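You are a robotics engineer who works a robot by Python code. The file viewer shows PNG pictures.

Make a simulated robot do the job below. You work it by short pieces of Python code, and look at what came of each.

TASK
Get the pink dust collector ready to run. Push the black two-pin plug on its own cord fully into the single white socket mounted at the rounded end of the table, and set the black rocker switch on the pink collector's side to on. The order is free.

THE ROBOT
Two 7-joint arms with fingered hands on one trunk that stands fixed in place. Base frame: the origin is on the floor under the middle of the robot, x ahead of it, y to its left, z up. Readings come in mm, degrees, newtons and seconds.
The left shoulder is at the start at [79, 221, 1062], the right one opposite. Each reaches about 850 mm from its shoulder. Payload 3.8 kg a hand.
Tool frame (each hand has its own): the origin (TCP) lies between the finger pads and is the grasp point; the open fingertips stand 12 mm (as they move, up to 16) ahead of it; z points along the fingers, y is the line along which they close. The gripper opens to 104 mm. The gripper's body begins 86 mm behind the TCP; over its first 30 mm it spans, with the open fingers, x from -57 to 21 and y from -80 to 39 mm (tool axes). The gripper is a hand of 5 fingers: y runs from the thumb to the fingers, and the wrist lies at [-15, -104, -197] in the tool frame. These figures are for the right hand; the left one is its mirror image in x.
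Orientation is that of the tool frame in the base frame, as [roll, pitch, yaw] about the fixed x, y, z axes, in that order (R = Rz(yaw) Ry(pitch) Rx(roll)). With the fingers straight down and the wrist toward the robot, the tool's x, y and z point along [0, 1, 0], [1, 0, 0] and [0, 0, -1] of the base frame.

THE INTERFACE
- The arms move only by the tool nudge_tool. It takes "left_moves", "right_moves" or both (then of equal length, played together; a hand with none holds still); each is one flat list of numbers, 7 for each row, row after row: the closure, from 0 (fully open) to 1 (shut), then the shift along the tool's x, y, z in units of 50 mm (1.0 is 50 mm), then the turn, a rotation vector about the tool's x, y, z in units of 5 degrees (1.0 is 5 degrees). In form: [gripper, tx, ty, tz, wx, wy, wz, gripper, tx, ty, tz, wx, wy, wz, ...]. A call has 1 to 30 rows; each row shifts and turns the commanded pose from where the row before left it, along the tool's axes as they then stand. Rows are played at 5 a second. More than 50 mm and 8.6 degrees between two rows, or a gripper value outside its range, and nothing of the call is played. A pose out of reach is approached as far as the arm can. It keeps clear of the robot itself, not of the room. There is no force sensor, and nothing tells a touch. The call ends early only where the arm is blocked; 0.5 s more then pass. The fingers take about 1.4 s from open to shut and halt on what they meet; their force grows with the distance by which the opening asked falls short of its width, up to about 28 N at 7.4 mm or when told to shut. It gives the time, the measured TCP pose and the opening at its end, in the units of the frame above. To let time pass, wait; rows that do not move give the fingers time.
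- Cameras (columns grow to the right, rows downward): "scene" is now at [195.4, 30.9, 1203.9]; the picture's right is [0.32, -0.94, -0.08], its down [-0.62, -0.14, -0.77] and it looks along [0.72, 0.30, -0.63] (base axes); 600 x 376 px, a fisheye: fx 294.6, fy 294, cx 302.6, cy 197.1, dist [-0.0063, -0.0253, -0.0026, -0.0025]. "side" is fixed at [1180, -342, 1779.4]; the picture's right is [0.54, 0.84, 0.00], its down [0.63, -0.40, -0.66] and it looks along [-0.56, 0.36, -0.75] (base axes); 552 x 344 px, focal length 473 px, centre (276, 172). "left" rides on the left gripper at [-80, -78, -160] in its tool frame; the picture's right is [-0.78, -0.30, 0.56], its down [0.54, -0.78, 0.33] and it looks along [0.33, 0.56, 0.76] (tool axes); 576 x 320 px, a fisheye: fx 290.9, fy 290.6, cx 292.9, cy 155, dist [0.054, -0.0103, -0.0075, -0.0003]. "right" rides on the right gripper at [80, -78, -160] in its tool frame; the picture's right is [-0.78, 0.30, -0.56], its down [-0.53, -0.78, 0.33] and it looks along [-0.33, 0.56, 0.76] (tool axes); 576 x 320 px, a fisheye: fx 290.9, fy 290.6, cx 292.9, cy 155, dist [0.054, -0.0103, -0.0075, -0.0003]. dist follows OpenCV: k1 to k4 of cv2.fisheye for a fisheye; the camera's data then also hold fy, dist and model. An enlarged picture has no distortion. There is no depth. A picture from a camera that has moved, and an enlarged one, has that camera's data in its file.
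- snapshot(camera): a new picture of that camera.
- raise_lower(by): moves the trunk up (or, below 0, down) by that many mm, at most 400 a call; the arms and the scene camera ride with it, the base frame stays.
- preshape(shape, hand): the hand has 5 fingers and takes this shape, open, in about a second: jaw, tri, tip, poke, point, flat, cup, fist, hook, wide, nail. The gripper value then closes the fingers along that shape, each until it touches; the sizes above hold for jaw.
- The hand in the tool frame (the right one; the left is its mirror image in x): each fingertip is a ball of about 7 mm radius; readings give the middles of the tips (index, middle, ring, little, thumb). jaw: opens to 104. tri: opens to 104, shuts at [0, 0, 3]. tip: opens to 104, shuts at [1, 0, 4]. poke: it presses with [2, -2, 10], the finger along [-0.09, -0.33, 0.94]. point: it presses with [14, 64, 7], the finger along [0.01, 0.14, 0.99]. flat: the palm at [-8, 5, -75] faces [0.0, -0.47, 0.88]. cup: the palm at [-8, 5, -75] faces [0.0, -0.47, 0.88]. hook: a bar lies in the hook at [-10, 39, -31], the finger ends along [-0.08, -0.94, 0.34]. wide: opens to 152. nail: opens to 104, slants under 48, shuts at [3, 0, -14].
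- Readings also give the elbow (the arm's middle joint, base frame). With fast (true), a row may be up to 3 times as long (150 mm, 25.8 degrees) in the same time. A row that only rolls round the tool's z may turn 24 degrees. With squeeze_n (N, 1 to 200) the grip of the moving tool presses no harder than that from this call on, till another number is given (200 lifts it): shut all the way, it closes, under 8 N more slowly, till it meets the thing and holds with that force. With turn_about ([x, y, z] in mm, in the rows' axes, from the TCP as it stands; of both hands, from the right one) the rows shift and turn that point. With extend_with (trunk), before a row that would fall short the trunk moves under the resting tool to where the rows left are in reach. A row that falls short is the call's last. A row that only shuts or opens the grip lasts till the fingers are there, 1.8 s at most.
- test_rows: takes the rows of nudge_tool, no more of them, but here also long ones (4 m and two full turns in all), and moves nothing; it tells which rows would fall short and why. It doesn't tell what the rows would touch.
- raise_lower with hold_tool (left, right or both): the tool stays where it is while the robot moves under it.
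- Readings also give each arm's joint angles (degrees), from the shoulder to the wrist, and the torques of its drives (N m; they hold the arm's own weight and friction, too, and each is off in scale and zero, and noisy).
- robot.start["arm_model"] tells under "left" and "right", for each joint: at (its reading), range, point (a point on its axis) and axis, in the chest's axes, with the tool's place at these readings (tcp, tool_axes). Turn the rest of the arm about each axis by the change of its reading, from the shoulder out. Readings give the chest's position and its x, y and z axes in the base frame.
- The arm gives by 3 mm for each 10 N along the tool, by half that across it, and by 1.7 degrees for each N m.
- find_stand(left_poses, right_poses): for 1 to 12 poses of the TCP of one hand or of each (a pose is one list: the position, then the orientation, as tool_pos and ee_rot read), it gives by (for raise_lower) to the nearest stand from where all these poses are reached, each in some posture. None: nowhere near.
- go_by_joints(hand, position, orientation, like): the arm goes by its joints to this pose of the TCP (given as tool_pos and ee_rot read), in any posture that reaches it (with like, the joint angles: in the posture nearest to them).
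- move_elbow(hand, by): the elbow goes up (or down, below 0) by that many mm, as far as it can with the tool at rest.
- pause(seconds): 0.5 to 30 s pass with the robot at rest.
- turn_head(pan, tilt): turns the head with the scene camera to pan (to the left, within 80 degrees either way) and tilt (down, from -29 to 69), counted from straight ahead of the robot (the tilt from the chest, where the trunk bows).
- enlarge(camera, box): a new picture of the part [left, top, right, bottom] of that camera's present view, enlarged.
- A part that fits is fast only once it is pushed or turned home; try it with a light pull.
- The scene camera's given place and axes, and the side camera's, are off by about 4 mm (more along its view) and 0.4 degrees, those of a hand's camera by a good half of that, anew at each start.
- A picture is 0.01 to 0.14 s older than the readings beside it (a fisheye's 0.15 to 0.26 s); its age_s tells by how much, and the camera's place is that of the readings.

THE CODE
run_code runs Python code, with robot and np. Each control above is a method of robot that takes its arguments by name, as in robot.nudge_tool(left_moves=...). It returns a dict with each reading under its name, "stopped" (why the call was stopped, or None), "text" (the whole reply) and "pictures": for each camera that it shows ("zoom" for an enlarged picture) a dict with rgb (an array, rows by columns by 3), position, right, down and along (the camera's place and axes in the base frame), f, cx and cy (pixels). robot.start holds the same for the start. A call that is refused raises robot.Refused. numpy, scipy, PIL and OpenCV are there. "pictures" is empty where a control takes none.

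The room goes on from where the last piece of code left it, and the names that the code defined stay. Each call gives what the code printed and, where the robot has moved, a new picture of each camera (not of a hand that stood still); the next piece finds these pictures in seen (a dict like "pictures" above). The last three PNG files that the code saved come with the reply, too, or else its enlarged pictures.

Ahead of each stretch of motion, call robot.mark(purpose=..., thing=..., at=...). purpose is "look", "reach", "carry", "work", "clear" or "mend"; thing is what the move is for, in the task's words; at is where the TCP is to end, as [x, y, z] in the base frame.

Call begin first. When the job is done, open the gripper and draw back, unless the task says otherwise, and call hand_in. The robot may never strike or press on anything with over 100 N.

Request:
begin()

```text
The code runs in /workdir/runs/start0.
t: 0.0
left_tool_pos: [486.5, 344.3, 1005.5]
left_ee_rot: [180.0, 0.0, 90.0]
left_opening: 103.6
left_shape: jaw
left_fingertips: [[-5.9, 58.1, 2.8], [11.4, 58.6, 3.6], [28.0, 60.1, 0.5], [44.1, 56.5, -18.9], [0.5, -59.7, 1.3]]
left_joint angles: [51.3, 50.9, 5.7, 120.2, 56.9, -112.8, 21.4]
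left_joint torques: [10.63, 5.86, 5.72, 1.46, -0.21, 0.88, 0.13]
left_elbow: [211.0, 450.1, 934.3]
right_tool_pos: [586.3, -106.7, 955.9]
right_ee_rot: [-179.9, -0.1, 90.0]
right_opening: 103.8
right_shape: jaw
right_fingertips: [[5.5, 58.6, 2.5], [-11.0, 58.4, 4.4], [-27.6, 59.1, -0.1], [-44.0, 56.6, -19.2], [-0.2, -59.2, 2.0]]
right_joint angles: [68.2, 16.2, -29.0, 105.2, 23.8, -111.4, 34.1]
right_joint torques: [14.04, -0.94, 4.82, 3.39, -0.32, 0.71, -0.21]
right_elbow: [325.6, -289.0, 918.2]
trunk travel left (down, up): [-150.0, 306.0]
chest position: [40.5, -0.5, 1071.4]
chest axes: [[0.97, -0.0002, -0.243], [0.0002, 1.0, -0.0001], [0.243, 0.0, 0.97]]
head pan, tilt: [19.3, 25.7]
at 0 s; pictures: scene, right, left, side
```

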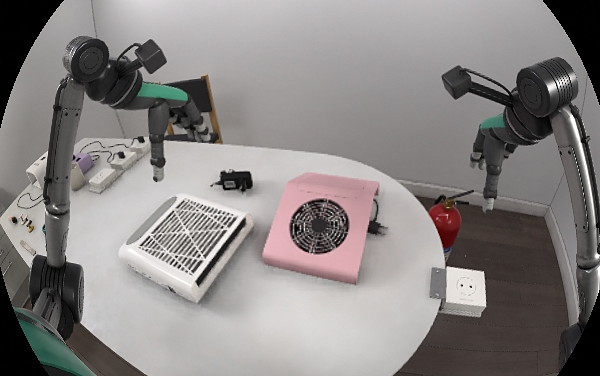

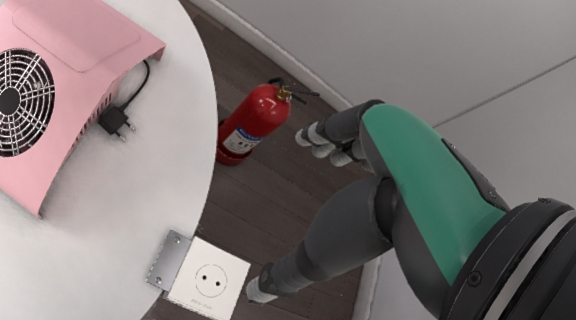

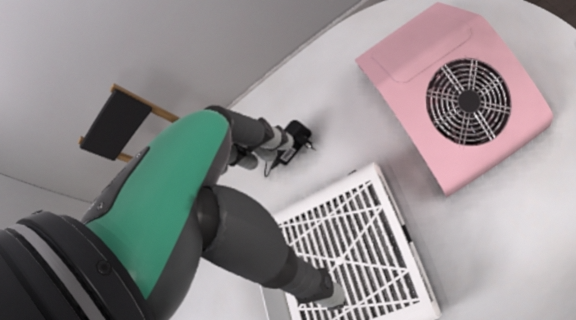

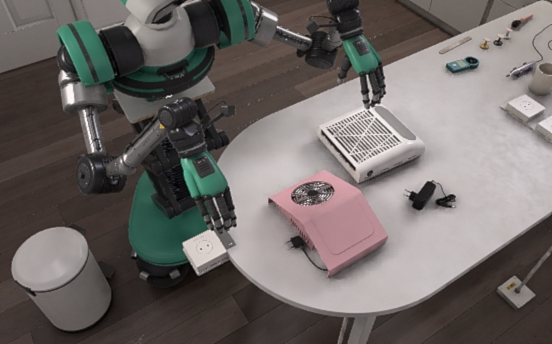

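```python
import numpy as np, cv2, json
from PIL import Image
S=robot.start
print({k:(v if k!='pictures' else None) for k,v in S.items() if k not in('text',)})
for k,p in S['pictures'].items():
    print(k,{a:b for a,b in p.items() if a!='rgb'})
Z={}
def enl(cam,box,name):
    r=robot.enlarge(camera=cam,box=box)
    p=r['pictures']['zoom']
    Image.fromarray(p['rgb']).save(name+'.png')
    Z[name]=p
    print(name,p['rgb'].shape,{a:b for a,b in p.items() if a!='rgb'})
    return p
enl('side',[255,200,355,290],'a1')
enl('right',[60,50,180,170],'a2')
enl('scene',[345,185,405,250],'a3')
```

```text
{'stopped': None, 't': 0.0, 'left_tool_pos': [486.5, 344.3, 1005.5], 'left_ee_rot': [180.0, 0.0, 90.0], 'left_opening': 103.6, 'left_shape': 'jaw', 'left_fingertips': [[-5.9, 58.1, 2.8], [11.4, 58.6, 3.6], [28.0, 60.1, 0.5], [44.1, 56.5, -18.9], [0.5, -59.7, 1.3]], 'left_joint angles': [51.3, 50.9, 5.7, 120.2, 56.9, -112.8, 21.4], 'left_joint torques': [10.63, 5.86, 5.72, 1.46, -0.21, 0.88, 0.13], 'left_elbow': [211.0, 450.1, 934.3], 'right_tool_pos': [586.3, -106.7, 955.9], 'right_ee_rot': [-179.9, -0.1, 90.0], 'right_opening': 103.8, 'right_shape': 'jaw', 'right_fingertips': [[5.5, 58.6, 2.5], [-11.0, 58.4, 4.4], [-27.6, 59.1, -0.1], [-44.0, 56.6, -19.2], [-0.2, -59.2, 2.0]], 'right_joint angles': [68.2, 16.2, -29.0, 105.2, 23.8, -111.4, 34.1], 'right_joint torques': [14.04, -0.94, 4.82, 3.39, -0.32, 0.71, -0.21], 'right_elbow': [325.6, -289.0, 918.2], 'trunk travel left (down, up)': [-150.0, 306.0], 'chest position': [40.5, -0.5, 1071.4], 'chest axes': [[0.97, -0.0002, -0.243], [0.0002, 1.0, -0.0001], [0.243, 0.0, 0.97]], 'head pan, tilt': [19.3, 25.7], 'pictures': None, 'arm_model': {'left': {'at': [51.28, 50.94, 5.68, 120.23, 56.9, -112.77, 21.44], 'range': [[-66.0, 170.0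], [-23.0, 147.0], [-147.0, 147.0], [2.0, 144.0], [-164.0, 164.0], [-115.0, 115.0], [-172.0, 172.0]], 'point': [[39.6, 152.0, 0.2], [39.6, 221.0, 0.2], [82.7, 289.1, -34.3], [199.8, 449.6, -90.4], [245.8, 435.0, 7.4], [298.9, 359.8, 210.5], [341.7, 359.8, 175.9]], 'axis': [[0.0, -1.0, -0.0001], [0.6253, 0.0, 0.7804], [-0.4917, -0.7766, 0.3939], [0.6649, -0.6269, -0.406], [-0.2382, 0.3372, -0.9108], [-0.2299, -0.9307, -0.2844], [-0.7779, 0.0001, 0.6284]], 'slides': [False, False, False, False, False, False, False], 'tcp': [448.1, 344.8, 44.6], 'tool_axes': [[0.0002, 1.0, 0.0001], [0.97, -0.0002, 0.2431], [0.2431, 0.0001, -0.97]]}, 'right': {'at': [68.18, 16.21, -28.96, 105.21, 23.82, -111.42, 34.08], 'range': [[-66.0, 170.0], [-23.0, 147.0], [-147.0, 147.0], [2.0, 144.0], [-164.0, 164.0], [-115.0, 115.0], [-172.0, 172.0]], 'point': [[39.6, -152.2, 0.2], [39.6, -221.2, 0.2], [117.7, -245.6, -31.1], [313.3, -288.9, -81.4], [363.3, -238.5, 1.3], [408.1, -122.1, 186.2], [450.9, -122.1, 151.7]], 'axis': [[0.0, -1.0, -0.0001], [-0.3714, 0.0001, -0.9285], [0.8916, -0.2791, -0.3567], [-0.0469, -0.8403, 0.5401], [0.2008, 0.5218, 0.8291], [0.3523, -0.8282, 0.4359], [0.7777, -0.0001, -0.6287]], 'slides': [False, False, False, False, False, False, False], 'tcp': [557.3, -107.2, 20.2], 'tool_axes': [[0.0, 1.0, -0.0001], [0.9701, 0.0001, 0.2427], [0.2427, -0.0001, -0.9701]]}}}
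scene {'position': array([ 195.4,   30.9, 1203.9]), 'right': array([ 0.3212, -0.9436, -0.0804]), 'down': array([-0.6156, -0.1435, -0.7749]), 'along': array([ 0.7196,  0.2984, -0.627 ]), 'f': 294.6, 'cx': 302.6, 'cy': 197.1, 'fy': 294.0, 'dist': array([-0.0063, -0.0253, -0.0026, -0.0025]), 'model': 'fisheye', 'age_s': 0.18}
right {'position': array([ 508.7,  -27.8, 1114.2]), 'right': array([ 0.2959, -0.7755,  0.5577]), 'down': array([-0.7768, -0.5351, -0.3319]), 'along': array([ 0.5559, -0.335 , -0.7608]), 'f': 290.9, 'cx': 292.9, 'cy': 155.0, 'fy': 290.6, 'dist': array([ 0.054 , -0.0103, -0.0075, -0.0003]), 'model': 'fisheye', 'age_s': 0.211}
left {'position': array([ 408.9,  263.7, 1164.5]), 'right': array([-0.2973, -0.7761, -0.5561]), 'down': array([-0.7772,  0.535 , -0.3313]), 'along': array([ 0.5546,  0.3338, -0.7622]), 'f': 290.9, 'cx': 292.9, 'cy': 155.0, 'fy': 290.6, 'dist': array([ 0.054 , -0.0103, -0.0075, -0.0003]), 'model': 'fisheye', 'age_s': 0.217}
side {'position': array([1180. , -342. , 1779.4]), 'right': array([0.537 , 0.8436, 0.    ]), 'down': array([ 0.6323, -0.4025, -0.662 ]), 'along': array([-0.5584,  0.3555, -0.7495]), 'f': 472.6, 'cx': 276.0, 'cy': 172.0, 'age_s': 0.102}
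a1 (344, 552, 3) {'position': array([1180. , -342. , 1779.4]), 'right': array([0.537 , 0.8436, 0.    ]), 'down': array([ 0.6323, -0.4025, -0.662 ]), 'along': array([-0.5584,  0.3555, -0.7495]), 'f': 1806.3, 'cx': 165.2, 'cy': -107.0, 'age_s': 0.102}
a2 (576, 576, 3) {'position': array([ 508.7,  -27.8, 1114.2]), 'right': array([ 0.2959, -0.7755,  0.5577]), 'down': array([-0.7768, -0.5351, -0.3319]), 'along': array([ 0.5559, -0.335 , -0.7608]), 'f': 905.4, 'cx': 943.1, 'cy': 471.6, 'age_s': 0.211}
a3 (600, 600, 3) {'position': array([ 195.4,   30.9, 1203.9]), 'right': array([ 0.3212, -0.9436, -0.0804]), 'down': array([-0.6156, -0.1435, -0.7749]), 'along': array([ 0.7196,  0.2984, -0.627 ]), 'f': 2238.3, 'cx': -273.3, 'cy': 135.3, 'age_s': 0.18}
at 0 s; pictures: a1.png, a2.png, a3.png
```

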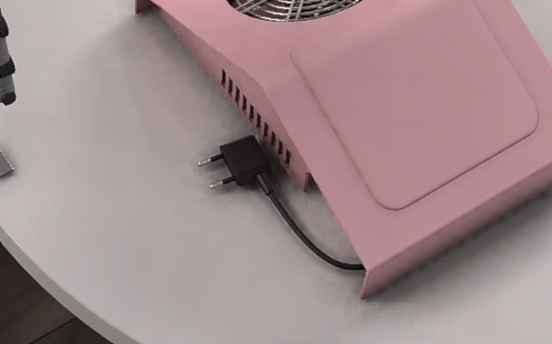

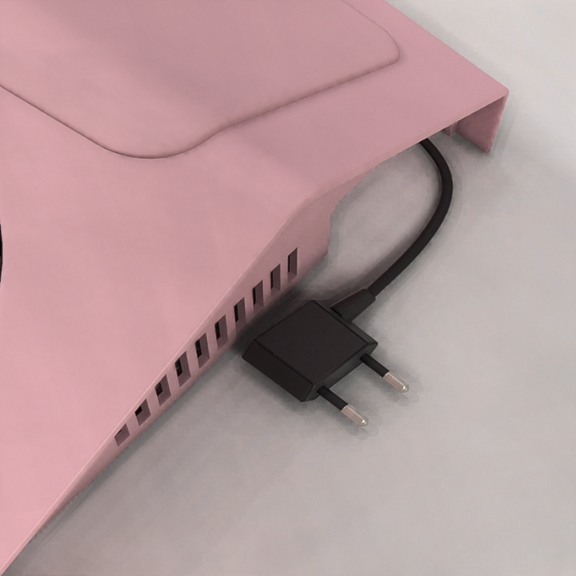

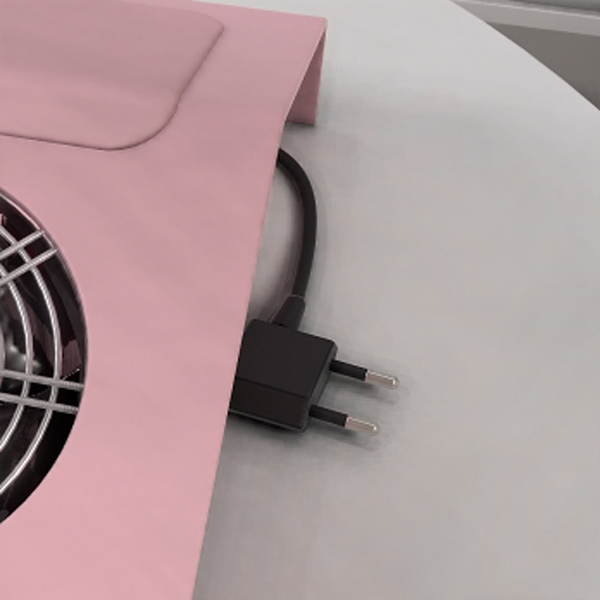

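```python
enl('side',[255,160,395,290],'b1')
enl('left',[345,0,565,200],'b2')
enl('scene',[250,160,400,300],'b3')
```

```text
b1 (344, 552, 3) {'position': array([1180. , -342. , 1779.4]), 'right': array([0.537 , 0.8436, 0.    ]), 'down': array([ 0.6323, -0.4025, -0.662 ]), 'along': array([-0.5584,  0.3555, -0.7495]), 'f': 1250.5, 'cx': 146.3, 'cy': 31.8, 'age_s': 0.102}
b2 (576, 576, 3) {'position': array([ 408.9,  263.7, 1164.5]), 'right': array([-0.2973, -0.7761, -0.5561]), 'down': array([-0.7772,  0.535 , -0.3313]), 'along': array([ 0.5546,  0.3338, -0.7622]), 'f': 445.0, 'cx': -81.1, 'cy': 427.7, 'age_s': 0.217}
b3 (600, 600, 3) {'position': array([ 195.4,   30.9, 1203.9]), 'right': array([ 0.3212, -0.9436, -0.0804]), 'down': array([-0.6156, -0.1435, -0.7749]), 'along': array([ 0.7196,  0.2984, -0.627 ]), 'f': 1093.7, 'cx': 206.1, 'cy': 163.3, 'age_s': 0.18}
at 0 s; pictures: b1.png, b2.png, b3.png
```

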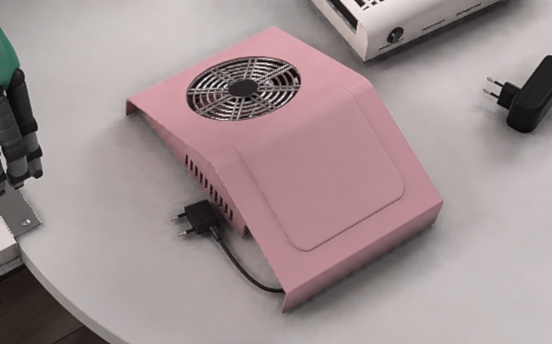

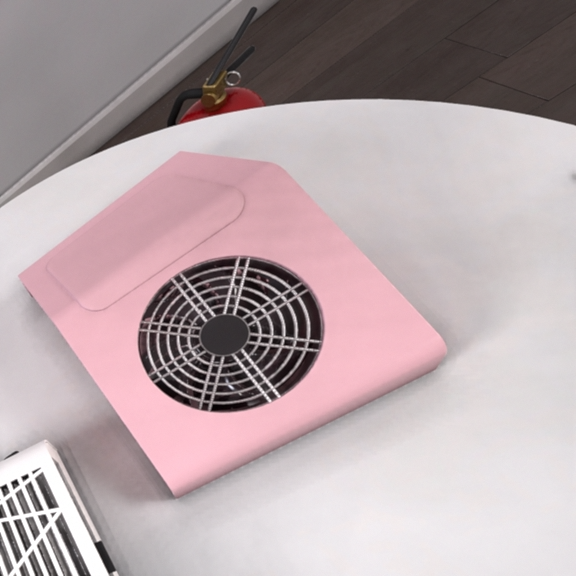

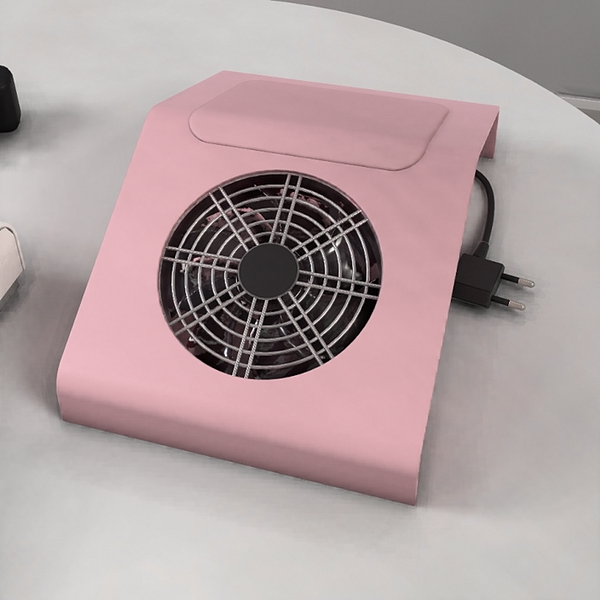

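```python
enl('side',[170,215,250,285],'c1')
enl('right',[140,215,260,320],'c2')
enl('scene',[420,255,500,325],'c3')
```

```text
c1 (344, 552, 3) {'position': array([1180. , -342. , 1779.4]), 'right': array([0.537 , 0.8436, 0.    ]), 'down': array([ 0.6323, -0.4025, -0.662 ]), 'along': array([-0.5584,  0.3555, -0.7495]), 'f': 2322.3, 'cx': 600.3, 'cy': -211.3, 'age_s': 0.102}
c2 (576, 576, 3) {'position': array([ 508.7,  -27.8, 1114.2]), 'right': array([ 0.2959, -0.7755,  0.5577]), 'down': array([-0.7768, -0.5351, -0.3319]), 'along': array([ 0.5559, -0.335 , -0.7608]), 'f': 1101.0, 'cx': 702.2, 'cy': -207.0, 'age_s': 0.211}
c3 (600, 600, 3) {'position': array([ 195.4,   30.9, 1203.9]), 'right': array([ 0.3212, -0.9436, -0.0804]), 'down': array([-0.6156, -0.1435, -0.7749]), 'along': array([ 0.7196,  0.2984, -0.627 ]), 'f': 1312.6, 'cx': -562.0, 'cy': -216.1, 'age_s': 0.18}
at 0 s; pictures: c1.png, c2.png, c3.png
```

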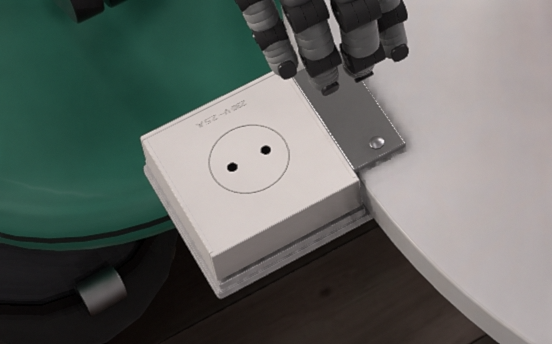

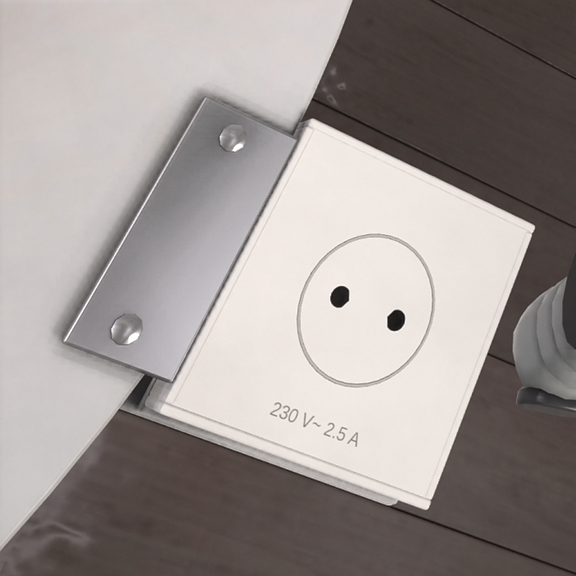

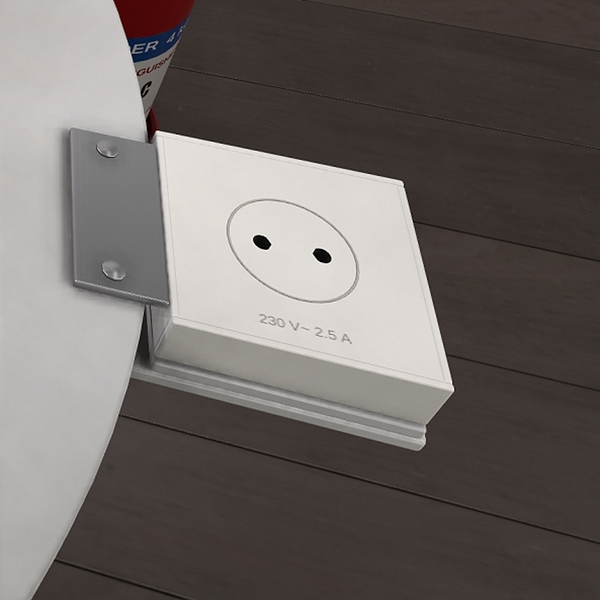

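```python
def ray(p,u,v):
    if p.get('model')=='fisheye':
        K=np.array([[p['f'],0,p['cx']],[0,p['fy'],p['cy']],[0,0,1]])
        xy=cv2.fisheye.undistortPoints(np.array([[[u,v]]],float),K,np.array(p['dist']))[0,0]
    else:
        xy=[(u-p['cx'])/p['f'],(v-p['cy'])/p['f']]
    d=xy[0]*np.array(p['right'])+xy[1]*np.array(p['down'])+np.array(p['along'])
    return np.array(p['position'],float),d/np.linalg.norm(d)
def tri(obs,verbose=True):
    A=np.zeros((3,3));b=np.zeros(3);rs=[]
    for n,u,v in obs:
        o,d=ray(Z[n] if isinstance(n,str) else n,u,v);M=np.eye(3)-np.outer(d,d);A+=M;b+=M@o;rs.append((o,M))
    X=np.linalg.solve(A,b)
    if verbose: print(np.round(X,1),[round(float(np.linalg.norm(M@(X-o))),1) for o,M in rs])
    return X
def onz(n,u,v,z):
    o,d=ray(Z[n] if isinstance(n,str) else n,u,v);return o+d*(z-o[2])/d[2]
def proj(p,X):
    if isinstance(p,str):p=Z[p]
    d=np.array(X,float)-p['position'];c=np.array([d@p['right'],d@p['down'],d@p['along']])
    if p.get('model')=='fisheye':
        K=np.array([[p['f'],0,p['cx']],[0,p['fy'],p['cy']],[0,0,1]])
        return cv2.fisheye.projectPoints(c.reshape(1,1,3),np.zeros(3),np.zeros(3),K,np.array(p['dist']))[0][0,0]
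    return np.array([p['cx']+p['f']*c[0]/c[2],p['cy']+p['f']*c[1]/c[2]])
print('holes')
h1=tri([('c1',265.5,150),('c2',339.5,296.5),('c3',261.5,242)])
h2=tri([('c1',232,167),('c2',396,320.5),('c3',322,255.5)])
print(np.linalg.norm(h1-h2))
print('socket corners')
tri([('c1',141,135),('c2',430,503),('c3',453,386)])
tri([('c1',212,259),('c2',534,229),('c3',403,181)])
print('screw')
tri([('c1',376,143),('c2',232,138),('c3',106,148)])
print('plate corner')
tri([('c1',405,143),('c2',205,97),('c3',70,128)])
print('pins')
tri([('a1',198,164),('a2',366,423),('a3',379,429)])
tri([('a1',210,187),('a2',408,389),('a3',398,383)])
print('collector corners')
tri([('a1',363,297),('a2',490,152),('a3',315,125)])
tri([('a1',367,268),('a2',508,90),('a3',326,18)])
tri([('b1',127,115),('b3',416,505)])
tri([('b1',442,203),('b3',224,71),('b2',19,275)])
enl('left',[345,45,400,100],'d1')
enl('left',[345,40,475,200],'d2')
enl('side',[330,170,400,260],'d3')
```

```text
holes
[ 536.7 -134.9  751.9] [3.9, 6.1, 3.8]
[ 536.7 -154.2  751.9] [4.0, 6.2, 3.9]
19.335141085037385
socket corners
[ 495.8 -185.9  753.4] [4.8, 7.0, 4.1]
[ 578.5 -186.7  751.3] [3.3, 5.5, 3.7]
screw
[563.8 -84.2 752.8] [3.8, 5.8, 3.7]
plate corner
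[571.1 -71.4 751.8] [3.5, 5.7, 3.8]
pins
[636.   32.8 756.9] [2.6, 5.3, 3.9]
[655.1  29.7 756.7] [2.5, 5.5, 4.2]
collector corners
[771.   67.3 750.4] [1.6, 5.4, 4.9]
[772.1  66.9 790.7] [1.5, 4.9, 4.2]
[498.5  68.2 748.6] [0.1, 0.1]
[773.4 250.3 787. ] [1.8, 1.6, 3.1]
d1 (576, 576, 3) {'position': array([ 408.9,  263.7, 1164.5]), 'right': array([-0.2973, -0.7761, -0.5561]), 'down': array([-0.7772,  0.535 , -0.3313]), 'along': array([ 0.5546,  0.3338, -0.7622]), 'f': 2148.7, 'cx': -338.1, 'cy': 936.8, 'age_s': 0.217}
d2 (576, 576, 3) {'position': array([ 408.9,  263.7, 1164.5]), 'right': array([-0.2973, -0.7761, -0.5561]), 'down': array([-0.7772,  0.535 , -0.3313]), 'along': array([ 0.5546,  0.3338, -0.7622]), 'f': 889.7, 'cx': -124.6, 'cy': 419.2, 'age_s': 0.217}
d3 (344, 552, 3) {'position': array([1180. , -342. , 1779.4]), 'right': array([0.537 , 0.8436, 0.    ]), 'down': array([ 0.6323, -0.4025, -0.662 ]), 'along': array([-0.5584,  0.3555, -0.7495]), 'f': 1806.3, 'cx': -64.2, 'cy': 7.6, 'age_s': 0.102}
at 0 s; pictures: d1.png, d2.png, d3.png
```

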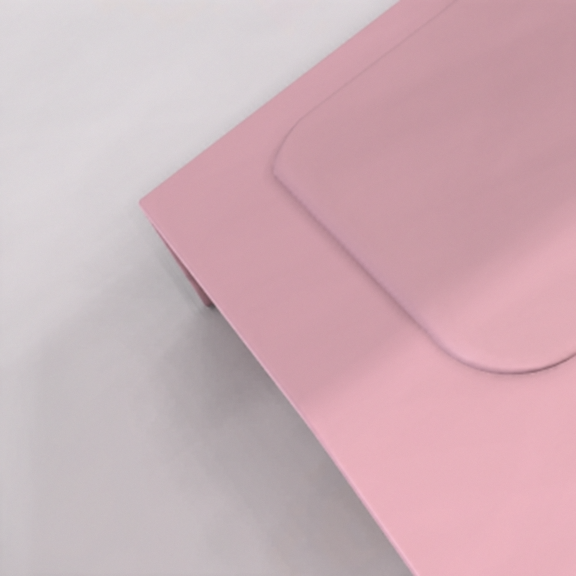

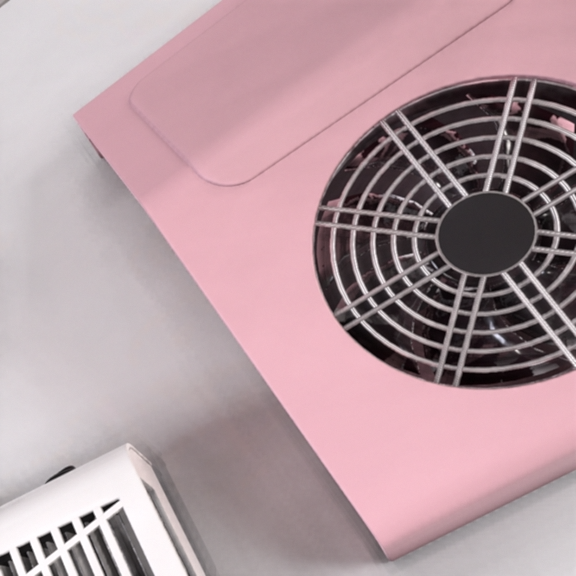

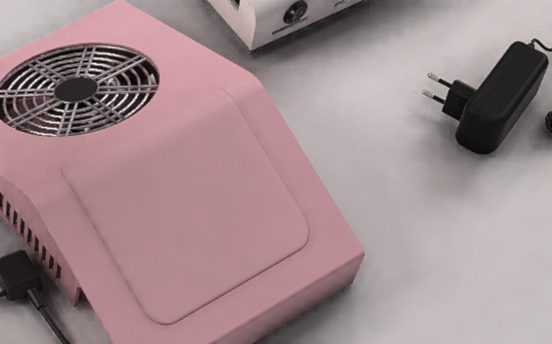

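```python
enl('right',[92,97,144,149],'e1')
enl('scene',[360,210,396,246],'e2')
enl('side',[278,228,314,256],'e3')
```

```text
e1 (576, 576, 3) {'position': array([ 508.7,  -27.8, 1114.2]), 'right': array([ 0.2959, -0.7755,  0.5577]), 'down': array([-0.7768, -0.5351, -0.3319]), 'along': array([ 0.5559, -0.335 , -0.7608]), 'f': 2148.7, 'cx': 1755.6, 'cy': 564.3, 'age_s': 0.211}
e2 (600, 600, 3) {'position': array([ 195.4,   30.9, 1203.9]), 'right': array([ 0.3212, -0.9436, -0.0804]), 'down': array([-0.6156, -0.1435, -0.7749]), 'along': array([ 0.7196,  0.2984, -0.627 ]), 'f': 2238.3, 'cx': -292.4, 'cy': 55.2, 'age_s': 0.18}
e3 (344, 552, 3) {'position': array([1180. , -342. , 1779.4]), 'right': array([0.537 , 0.8436, 0.    ]), 'down': array([ 0.6323, -0.4025, -0.662 ]), 'along': array([-0.5584,  0.3555, -0.7495]), 'f': 5805.8, 'cx': 30.3, 'cy': -688.0, 'age_s': 0.102}
at 0 s; pictures: e1.png, e2.png, e3.png
```

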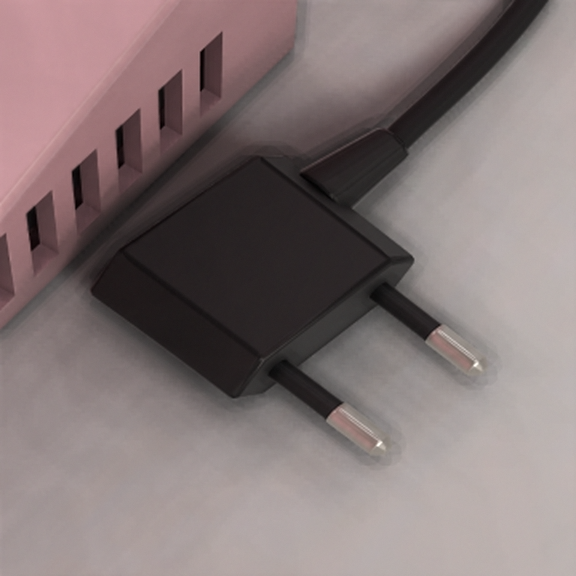

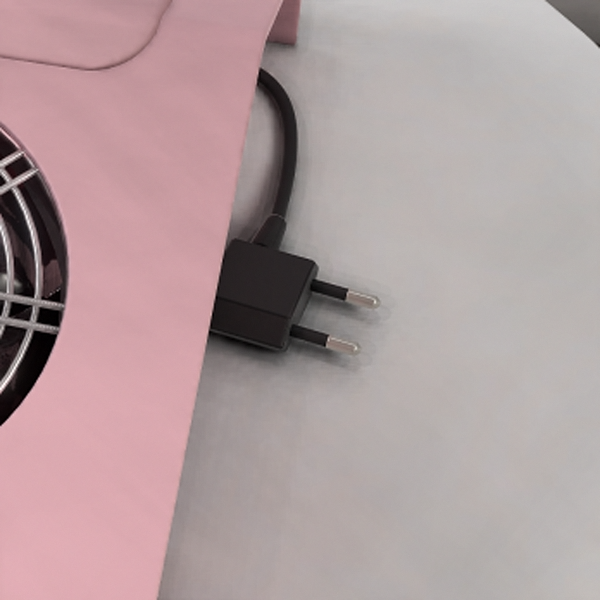

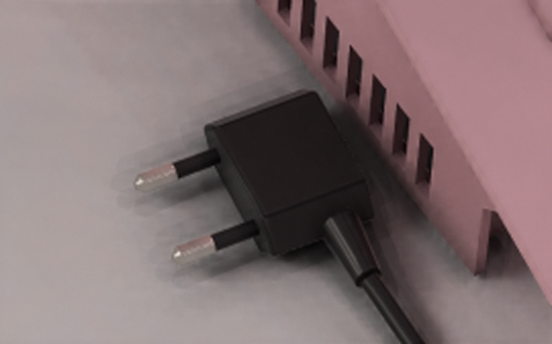

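```python
from scipy.optimize import least_squares
from scipy.spatial.transform import Rotation as Rot
camof={'a1':'side','a2':'right','a3':'scene','b1':'side','b2':'left','b3':'scene','c1':'side','c2':'right','c3':'scene','d1':'left','d2':'left','d3':'side','e1':'right','e2':'scene','e3':'side'}
PTS={
'h1':[('c1',265.5,150),('c2',339.5,296.5),('c3',261.5,242)],
'h2':[('c1',232,167),('c2',396,320.5),('c3',322,255.5)],
'screw':[('c1',376.5,143),('c2',232,138),('c3',106,148)],
'platec':[('c1',405,143),('c2',205,97),('c3',70,128)],
'pinA':[('e3',135,185),('e1',386,450),('e2',360,350)],
'pinB':[('e3',173,258),('e1',483,370),('e2',380,303)],
'pinAm':[('e3',175,171),('e1',334,411),('e2',328,342)],
'pinBm':[('e3',213,242),('e1',434,335),('e2',347,295)],
'pinA0':[('e3',217,155),('e1',275,369),('e2',294,331)],
'pinB0':[('e3',255,227),('e1',378,292),('e2',313,286)],
'topFA':[('e3',216,125),('e1',262,358),('e2',291,318)],
'topFB':[('e3',264,217),('e1',392,258),('e2',313,263)],
'topBA':[('e3',316,92),('e1',122,251)],
'topBB':[('e3',366,181),('e1',259,156),('e2',231,239)],
'sr_end':[('e3',369,277),('e1',397,143),('e2',278,219)],
'cRB':[('a1',363,297),('a2',490,152),('a3',315,125)],
'cRT':[('a1',367,268),('a2',508,90),('a3',326,18)],
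'cFR':[('b1',127,115),('b3',416,505)],
'cLT':[('d3',364,254),('b3',224,71),('d1',140,204)],
'hub':[('d3',76,90),('b3',268.5,270.5),('d2',487,234)],
'wallend':[('e3',478,274),('a2',328,252)],
}
def corr(p,x):
    q=dict(p);R=Rot.from_rotvec(np.radians(x[3:6])).as_matrix()
    q['position']=np.array(p['position'])+x[:3]
    for k in('right','down','along'):q[k]=R@np.array(p[k])
    return q
cams=['scene','side','right','left'];sig={'scene':(4,.4),'side':(4,.4),'right':(2.5,.3),'left':(2.5,.3)}
names=list(PTS);X0=np.array([tri(PTS[n],False) for n in names])
def res(v):
    C={c:v[6*i:6*i+6] for i,c in enumerate(cams)};X=v[24:].reshape(-1,3);r=[]
    for n,x in zip(names,X):
        for im,u,w in PTS[n]:
            r+=list((proj(corr(Z[im],C[camof[im]]),x)-[u,w])/1.5)
    for c in cams:r+=list(C[c][:3]/sig[c][0])+list(C[c][3:]/sig[c][1])
    return np.array(r)
sol=least_squares(res,np.r_[np.zeros(24),X0.ravel()],loss='soft_l1')
C={c:sol.x[6*i:6*i+6] for i,c in enumerate(cams)}
for c in cams:print(c,np.round(C[c],2))
P=dict(zip(names,sol.x[24:].reshape(-1,3)))
for n in names:print(n,np.round(P[n],1),[np.round(proj(corr(Z[im],C[camof[im]]),P[n])-[u,w],1).tolist() for im,u,w in PTS[n]])
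```

```text
scene [ 1.57  0.43  1.21 -0.23 -0.3   0.25]
side [ 1.39  0.1  -0.22  0.13 -0.21  0.01]
right [-2.44  0.05 -0.06  0.1   0.13 -0.01]
left [ 0.68 -0.26 -0.31 -0.03 -0.03 -0.1 ]
h1 [ 539.2 -134.   752.6] [[-0.0, 0.5], [-0.2, 0.4], [-0.0, -0.4]]
h2 [ 539.3 -153.3  752.7] [[-0.2, 0.6], [-0.4, 0.4], [0.0, -0.6]]
screw [566.3 -83.2 753.1] [[0.4, -0.2], [-0.1, -0.3], [0.6, 0.3]]
platec [573.5 -70.5 751.9] [[0.2, -0.1], [-0.2, -0.2], [0.5, 0.2]]
pinA [638.7  34.  755.6] [[0.8, -0.5], [0.4, 0.1], [0.2, 0.5]]
pinB [657.6  31.  755.7] [[1.0, -0.7], [0.9, 0.3], [-0.4, 0.6]]
pinAm [640.1  42.9 755.3] [[0.1, -0.1], [0.4, 0.5], [-1.0, -0.5]]
pinBm [658.7  39.7 755.5] [[-0.8, 0.2], [-0.3, -0.9], [0.3, 0.5]]
pinA0 [641.4  52.5 755.3] [[0.1, -0.6], [1.1, 0.1], [-2.7, 0.4]]
pinB0 [660.3  49.4 755.3] [[0.2, -0.4], [0.6, 0.3], [-1.0, 0.1]]
topFA [639.1  53.2 762.7] [[-1.2, 0.3], [0.0, -0.2], [-1.2, -0.3]]
topFB [663.   49.7 762.2] [[1.0, 0.3], [-0.7, 1.1], [1.6, -1.9]]
topBA [643.1  75.9 761.9] [[-0.2, 0.1], [-0.1, -0.1]]
topBB [666.7  72.4 761.8] [[0.2, 0.2], [-0.6, -0.2], [2.4, 0.1]]
sr_end [683.3  61.7 756.4] [[-0.7, 0.2], [-0.4, -1.4], [0.8, 1.2]]
cRB [774.4  68.5 749. ] [[-2.7, 2.0], [-1.0, 0.7], [-0.4, -1.3]]
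cRT [775.6  68.7 789.7] [[0.3, -0.0], [-0.2, 0.0], [0.3, -0.0]]
cFR [504.3  68.5 748.3] [[-1.1, 0.4], [-0.4, -0.2]]
cLT [777.6 252.1 787.1] [[0.8, -0.4], [0.2, 0.4], [0.2, -0.1]]
hub [578.5 160.4 809.7] [[0.0, -0.4], [0.5, 0.2], [-0.2, 0.0]]
wallend [691.9  83.4 750.6] [[-0.5, 0.3], [-0.5, -0.8]]
at 0 s; pictures: none, as the robot has not moved
```

```python
def cz(n): return corr(Z[n],C[camof[n]])
F0=(P['pinA0']+P['pinB0'])/2; T0=(P['pinA']+P['pinB'])/2
p0=T0-F0;p0[2]=0;p0/=np.linalg.norm(p0);n0=np.array([0,0,1.]);c0=np.cross(n0,p0)
print(F0,p0,c0,np.linalg.norm(T0-F0),np.linalg.norm(P['pinA']-P['pinB']))
def pl(X):d=X-F0;return np.round([-d@p0,d@c0,d@n0],1)
for k in ['topFA','topFB','topBA','topBB','sr_end','pinA','pinB']:print(k,pl(P[k]))
for nm,(im,u,v) in dict(fl=('e1',237,396),bl=('e1',92,291),fr=('e1',414,258),srb=('e1',350,207),sre1=('e1',408,153),sre2=('e1',385,128),fl3=('e3',205,128),fr3=('e3',273,250),br3=('e3',374,217),s1=('e3',324,228),s2=('e3',357,217),s3=('e3',357,283),s4=('e3',381,270)).items():
    print(nm,pl(onz(cz(im),u,v,F0[2])))
# rim profile on plane y=68.5
def ony(p,u,v,y):
    o,d=ray(p,u,v);return o+d*(y-o[1])/d[1]
for u,v in [(0,572),(100,447),(200,322),(270,240),(300,208),(330,187),(420,139),(508,90)]:
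    print('rim',np.round(ony(cz('a2'),u,v,68.6),1))
for u,v in [(135,-0),(200,42),(255,80),(272,97),(290,130),(367,268)]:
    print('rim s',np.round(ony(cz('a1'),u,v,68.6),1))
print('cord')
for u,v in [(375,292),(410,255),(440,210),(446,180),(437,157),(424,142)]:print(np.round(onz(cz('a2'),u,v,751.5),1))
enl('scene',[110,160,270,320],'f1');camof['f1']='scene'
enl('side',[305,95,475,220],'f2');camof['f2']='side'
enl('right',[125,40,175,90],'f3');camof['f3']='right'
```

```text
[650.83294046  50.91967685 755.30587819] [-0.14306512 -0.98971328  0.        ] [ 0.98971328 -0.14306512  0.        ] 18.61650558303676 19.194836093351284
topFA [  0.6 -11.9   7.4]
topFB [ 0.5 12.2  6.9]
topBA [ 23.6 -11.2   6.5]
topBB [23.5 12.6  6.5]
sr_end [15.3 30.6  1.1]
pinA [-18.5  -9.6   0.3]
pinB [-18.8   9.6   0.4]
fl [  0.6 -16.1   0. ]
bl [ 23.8 -16.2   0. ]
fr [ 0.5 17.5  0. ]
srb [12.1 17.7  0. ]
sre1 [13.3 30.8  0. ]
sre2 [18.3 31.7  0. ]
fl3 [  0.7 -16.4   0. ]
fr3 [ 0.7 16.2  0. ]
br3 [23.3 17.5  0. ]
s1 [12.6 15.7  0. ]
s2 [20.  16.1  0. ]
s3 [13.  30.3  0. ]
s4 [18.9 29.5  0. ]
rim [543.   68.6 794.7]
rim [577.5  68.6 810.8]
rim [614.2  68.6 827.8]
rim [641.2  68.6 837.6]
rim [653.3  68.6 840.3]
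rim [666.2  68.6 837.1]
rim [713.2  68.6 816.1]
rim [775.5  68.6 789.9]
rim s [503.6  68.6 763.4]
rim s [586.6  68.6 807.9]
rim s [649.4  68.6 838.9]
rim s [668.   68.6 842.7]
rim s [688.7  68.6 831.9]
rim s [775.5  68.6 789.5]
cord
[687.3  62.2 751.5]
[709.1  62.4 751.5]
[734.3  65.9 751.5]
[748.3  72.1 751.5]
[755.4  80.4 751.5]
[758.   87.7 751.5]
f1 (600, 600, 3) {'position': array([ 195.4,   30.9, 1203.9]), 'right': array([ 0.3212, -0.9436, -0.0804]), 'down': array([-0.6156, -0.1435, -0.7749]), 'along': array([ 0.7196,  0.2984, -0.627 ]), 'f': 817.0, 'cx': 691.2, 'cy': 140.3, 'age_s': 0.18}
f2 (344, 552, 3) {'position': array([1180. , -342. , 1779.4]), 'right': array([0.537 , 0.8436, 0.    ]), 'down': array([ 0.6323, -0.4025, -0.662 ]), 'along': array([-0.5584,  0.3555, -0.7495]), 'f': 1300.5, 'cx': -37.7, 'cy': 211.9, 'age_s': 0.102}
f3 (576, 576, 3) {'position': array([ 508.7,  -27.8, 1114.2]), 'right': array([ 0.2959, -0.7755,  0.5577]), 'down': array([-0.7768, -0.5351, -0.3319]), 'along': array([ 0.5559, -0.335 , -0.7608]), 'f': 2148.7, 'cx': 1474.8, 'cy': 1039.5, 'age_s': 0.211}
at 0 s; pictures: f1.png, f2.png, f3.png
```

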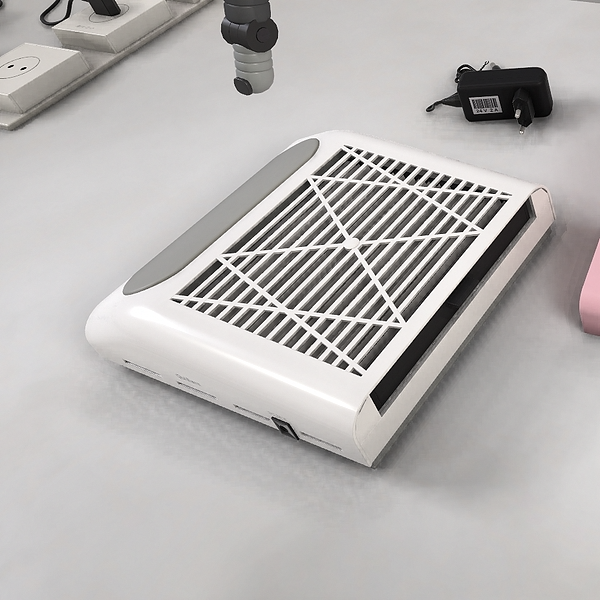

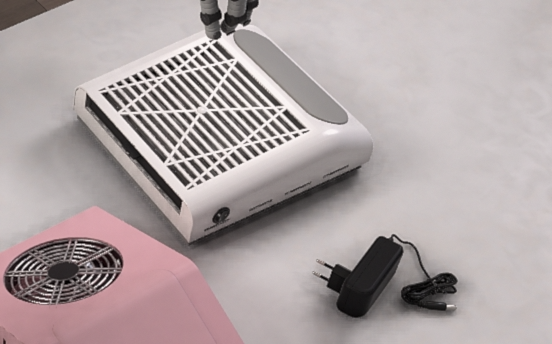

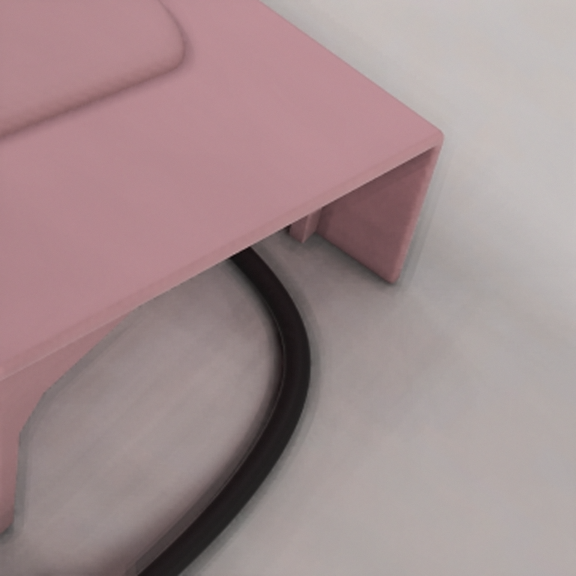

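```python
from scipy.spatial.transform import Slerp
def Rrpy(r):return Rot.from_euler('xyz',r,degrees=True).as_matrix()
def rpy(R):return Rot.from_matrix(R).as_euler('xyz',degrees=True)
def Rax(ax,deg):ax=np.array(ax,float);return Rot.from_rotvec(ax/np.linalg.norm(ax)*np.radians(deg)).as_matrix()
LAST=dict(S)
CMD={h:[np.array(S[h+'_tool_pos'],float),Rrpy(S[h+'_ee_rot']),0.0] for h in('left','right')}
def meas(h,r=None):
    r=r or LAST;return np.array(r[h+'_tool_pos'],float),Rrpy(r[h+'_ee_rot'])
def show(r,hs=('left','right')):
    print('t',r.get('t'),'stopped',r.get('stopped'))
    for h in hs:
        if h+'_tool_pos' not in r: continue
        p,R=meas(h,r)
        print(h,r[h+'_tool_pos'],r[h+'_ee_rot'],'open',r[h+'_opening'],'err',np.round(p-CMD[h][0],1),np.round(np.degrees(Rot.from_matrix(R@CMD[h][1].T).as_rotvec()),1))
        print('   tips',r[h+'_fingertips']);print('   q',r[h+'_joint angles'],'tau',r[h+'_joint torques'],'elbow',r[h+'_elbow'])
def upd(r):
    LAST.update({k:v for k,v in r.items() if k!='pictures'});return r
from scipy.interpolate import PchipInterpolator, CubicSpline
from scipy.spatial.transform import RotationSpline
def path(h,wps,n=None,vmax=35,wmax=6.5,start=None):
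    """smooth path through waypoints [(pos,R,closure)] from the commanded pose; list of poses"""
    s0=start or CMD[h];W=[tuple(s0)]+[(np.array(a,float),b,c) for a,b,c in wps]
    L=[0]
    for a,b in zip(W[:-1],W[1:]):
        L.append(L[-1]+max(np.linalg.norm(b[0]-a[0])/vmax,np.degrees(Rot.from_matrix(a[1].T@b[1]).magnitude())/wmax,1e-3))
    L=np.array(L);n=n or max(2,int(np.ceil(L[-1]*1.25))+1)
    v=np.minimum(1,np.minimum(np.arange(1,n+1),np.arange(n,0,-1))/min(3,(n+1)/2));s=np.cumsum(v)/v.sum()*L[-1];s=np.minimum(s,L[-1])
    fp=PchipInterpolator(L,np.array([w[0] for w in W]));fr=Slerp(L,Rot.from_matrix([w[1] for w in W]))
    return [(fp(t),fr(t).as_matrix(),float(np.interp(t,L,[w[2] for w in W]))) for t in s]
def rows(h,poses,start=None):
    p,R,_=start or CMD[h];out=[]
    for q,Q,g in poses:
        out+=[float(np.clip(g,0,1))]+list(R.T@(q-p)/50)+list(np.degrees(Rot.from_matrix(R.T@Q).as_rotvec())/5);p,R=q,Q
    return [float(x) for x in out]
def pad(a,n,h):return list(a)+[a[-1] if len(a) else tuple(CMD[h])]*(n-len(a))
def kw(left,right):
    n=max(len(left or []),len(right or []));k={}
    if left:k['left_moves']=rows('left',pad(left,n,'left'))
    if right:k['right_moves']=rows('right',pad(right,n,'right'))
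    return k
def test(left=None,right=None):
    r=robot.test_rows(**kw(left,right));print(r['text']);return r
def go(left=None,right=None,**k):
    r=upd(robot.nudge_tool(**kw(left,right),**k))
    for h,a in(('left',left),('right',right)):
        if a:CMD[h]=list(a[-1])
    show(r,[h for h,a in(('left',left),('right',right)) if a]);return r
psi=17
def Rright(p,c,psi=psi):
    n=np.cross(p,c);a=np.radians(psi)
    return np.c_[-p*np.cos(a)+n*np.sin(a),c,-n*np.cos(a)-p*np.sin(a)]
Rg=Rright(p0,c0);G=F0-p0*5.5+n0*3.5
print(np.linalg.det(Rg),rpy(Rg),G)
for al,be in[(60,0),(60,30),(75,20),(75,45)]:
    Q=Rax([0,0,1],be)@Rax([1,0,0],al);p=Q@[0,-1,0];c=Q@[1,0,0];n=np.cross(p,c)
    Fh=np.array([590,-30,850.]);Rl=np.c_[c,n,p];Rr=Rright(p,c)
    print(al,be,np.round(p,2),robot.find_stand(left_poses=[list(Fh-14*p)+list(rpy(Rl)),[539,-143.5,768,180,0,90]],right_poses=[list(Fh-5*p)+list(rpy(Rr)),list(G)+list(rpy(Rg))])['text'])
robot.mark(purpose='reach',thing='black two-pin plug',at=[float(x) for x in G])
r=upd(robot.preshape(shape='tip',hand='right'));show(r,['right'])
```

```text
1.0 [180.         -17.          81.77474922] [651.61979863  56.36309987 758.80587819]
60 0 [ 0.   -0.5  -0.87] by: 0.0
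60 30 [ 0.25 -0.43 -0.87] by: 0.0
75 20 [ 0.09 -0.24 -0.97] by: 0.0
75 45 [ 0.18 -0.18 -0.97] by: None
t 0.9 stopped None
right [586.3, -106.7, 956.0] [-179.9, -0.1, 90.0] open 102.9 err [0.  0.  0.1] [0. 0. 0.]
   tips [[1.3, 58.4, 3.6], [-9.7, -3.9, -42.0], [-25.0, -6.4, -52.3], [-36.7, -8.0, -56.4], [-0.2, -59.2, 2.0]]
   q [68.2, 16.2, -29.0, 105.2, 23.8, -111.4, 34.1] tau [14.25, -0.79, 4.49, 2.92, -0.37, 0.71, -0.21] elbow [325.6, -289.0, 918.2]
at 1 s; pictures: scene, side
```

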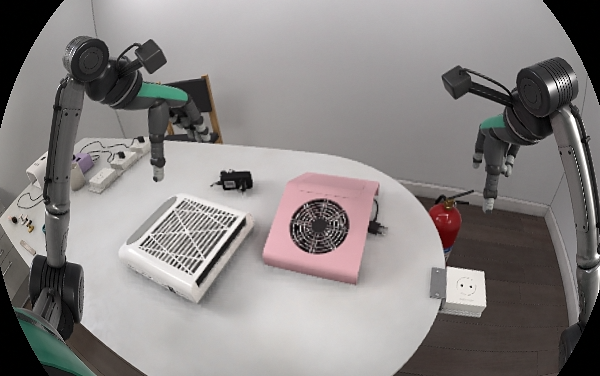

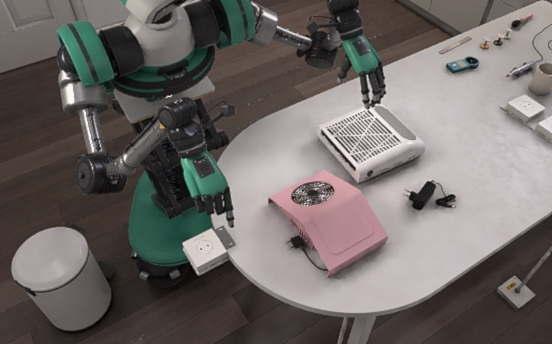

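```python
zg=Rg[:,2]
pre=path('right',[(G-zg*105+[-8,-8,0],Rg,0.42),(G-zg*35,Rg,0.5)])
print(len(pre));test(right=pre)
def hand_over(al,be,Fh):
    Q=Rax([0,0,1],be)@Rax([1,0,0],al);p=Q@[0,-1,0];c=Q@[1,0,0];n=np.cross(p,c)
    return p,c,n,np.c_[c,n,p],Rright(p,c)
for al,be,Fh in[(60,0,[590,-30,850]),(60,25,[590,-30,850]),(70,15,[590,-30,850]),(50,15,[590,-30,850])]:
    Fh=np.array(Fh,float);p,c,n,Rl,Rr=hand_over(al,be,Fh)
    print('==',al,be)
    test(right=[(G,Rg,.6),(G+[0,-30,15],Rg,.6),(Fh-5*p,Rr,.6)])
    test(left=[(Fh-80*p,Rl,.6),(Fh-14*p,Rl,.6),(np.array([539,-143.5,800]),Rrpy([180,0,90]),.6),(np.array([539,-143.5,766]),Rrpy([180,0,90]),.6)])
```

```text
10
every row is in reach
right fingertips at the last pose, as now bent (base frame): [[708.0, 39.0, 789.0], [643.0, 26.0, 830.0], [638.0, 8.0, 834.0], [634.0, -4.0, 835.0], [592.0, 55.0, 790.0]]
== 60 0
every row is in reach
right fingertips at the last pose, as now bent (base frame): [[648.0, -25.0, 854.0], [586.0, -71.0, 855.0], [583.0, -84.0, 842.0], [581.0, -91.0, 831.0], [531.0, -26.0, 854.0]]
every row is in reach
left fingertips at the last pose, as now bent (base frame): [[597.0, -149.0, 763.0], [598.0, -132.0, 762.0], [599.0, -115.0, 766.0], [596.0, -100.0, 785.0], [480.0, -143.0, 764.0]]
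== 60 25
every row is in reach
right fingertips at the last pose, as now bent (base frame): [[640.0, -1.0, 854.0], [604.0, -69.0, 855.0], [607.0, -82.0, 842.0], [607.0, -89.0, 831.0], [535.0, -51.0, 854.0]]
every row is in reach
left fingertips at the last pose, as now bent (base frame): [[597.0, -149.0, 763.0], [598.0, -132.0, 762.0], [599.0, -115.0, 766.0], [596.0, -100.0, 785.0], [480.0, -143.0, 764.0]]
== 70 15
every row is in reach
right fingertips at the last pose, as now bent (base frame): [[645.0, -11.0, 855.0], [597.0, -71.0, 848.0], [597.0, -82.0, 832.0], [596.0, -87.0, 821.0], [532.0, -42.0, 854.0]]
every row is in reach
left fingertips at the last pose, as now bent (base frame): [[597.0, -149.0, 763.0], [598.0, -132.0, 762.0], [599.0, -115.0, 766.0], [596.0, -100.0, 785.0], [480.0, -143.0, 764.0]]
== 50 15
every row is in reach
right fingertips at the last pose, as now bent (base frame): [[644.0, -9.0, 853.0], [596.0, -69.0, 862.0], [597.0, -85.0, 851.0], [598.0, -94.0, 842.0], [532.0, -41.0, 853.0]]
every row is in reach
left fingertips at the last pose, as now bent (base frame): [[597.0, -149.0, 763.0], [598.0, -132.0, 762.0], [599.0, -115.0, 766.0], [596.0, -100.0, 785.0], [480.0, -143.0, 764.0]]
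at 1 s; pictures: scene, side
```

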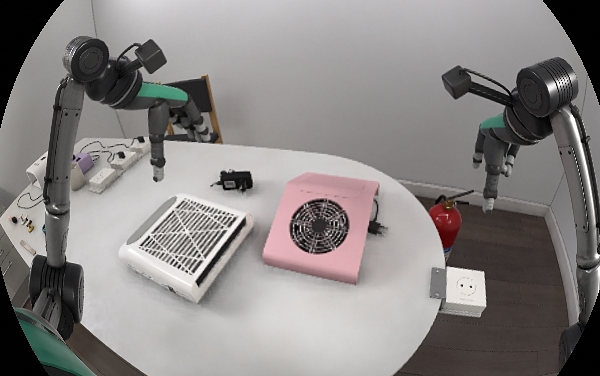

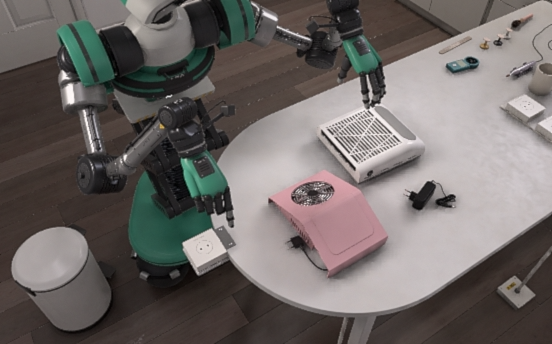

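```python
psi=20;Rg=Rright(p0,c0,psi);zg=Rg[:,2]
pre=path('right',[(G-zg*105+[-8,-6,0],Rg,0.42),(G-zg*35,Rg,0.5)])
r=go(right=pre)
def zoomat(cam,X,half,name,pic=None):
    pic=pic or robot.snapshot(camera=cam)['pictures'][cam]
    u,v=proj(pic,X);H,W=pic['rgb'].shape[:2]
    b=[max(0,u-half),max(0,v-half),min(W,u+half),min(H,v+half)]
    r=robot.enlarge(camera=cam,box=[int(round(x)) for x in b]);p=r['pictures']['zoom']
    Z[name]=p;camof[name]=cam;Image.fromarray(p['rgb']).save(name+'.png');print(name,cam,np.round(b),'f',p['f']);return p
def tips(h,r=None):
    r=r or LAST;p,R=meas(h,r);return np.array(r[h+'_fingertips'])@R.T+p
M=G-zg*15
zoomat('right',M,55,'g1');zoomat('scene',M,36,'g2');zoomat('side',M,28,'g3')
for nme in('g1','g2','g3'):
    print(nme,[np.round(proj(cz(nme),x),1).tolist() for x in (tips('right')[0],tips('right')[4],P['pinA'],P['pinB'])])
```

```text
t 3.5 stopped None
right [649.1, 44.0, 791.1] [179.9, -19.8, 81.9] open 48.5 err [-0.8 -0.5 -0.6] [-0.2 -0.1  0.1]
   tips [[0.5, 31.7, 3.9], [-9.8, -3.7, -46.7], [-24.9, -7.1, -55.2], [-36.0, -8.0, -62.2], [0.4, -33.2, 3.0]]
   q [62.2, 9.2, -47.9, 83.0, 19.6, -74.2, 62.8] tau [14.52, -2.45, 5.18, 5.3, -0.41, 0.8, -0.18] elbow [308.1, -251.6, 882.1]
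g1 right [217. 156. 327. 266.] f 1429.3
g2 scene [344. 185. 416. 257.] f 2215.3
g3 side [267. 213. 323. 269.] f 2902.9
g1 [[423.6, 53.4], [278.8, 472.5], [369.6, 396.5], [408.1, 285.0]]
g2 [[336.1, 205.8], [272.5, 359.4], [333.2, 398.6], [352.4, 352.1]]
g3 [[286.3, 207.8], [216.5, 84.5], [212.1, 184.4], [231.1, 220.7]]
at 4 s; pictures: scene, right, side, g1.png, g2.png, g3.png
```

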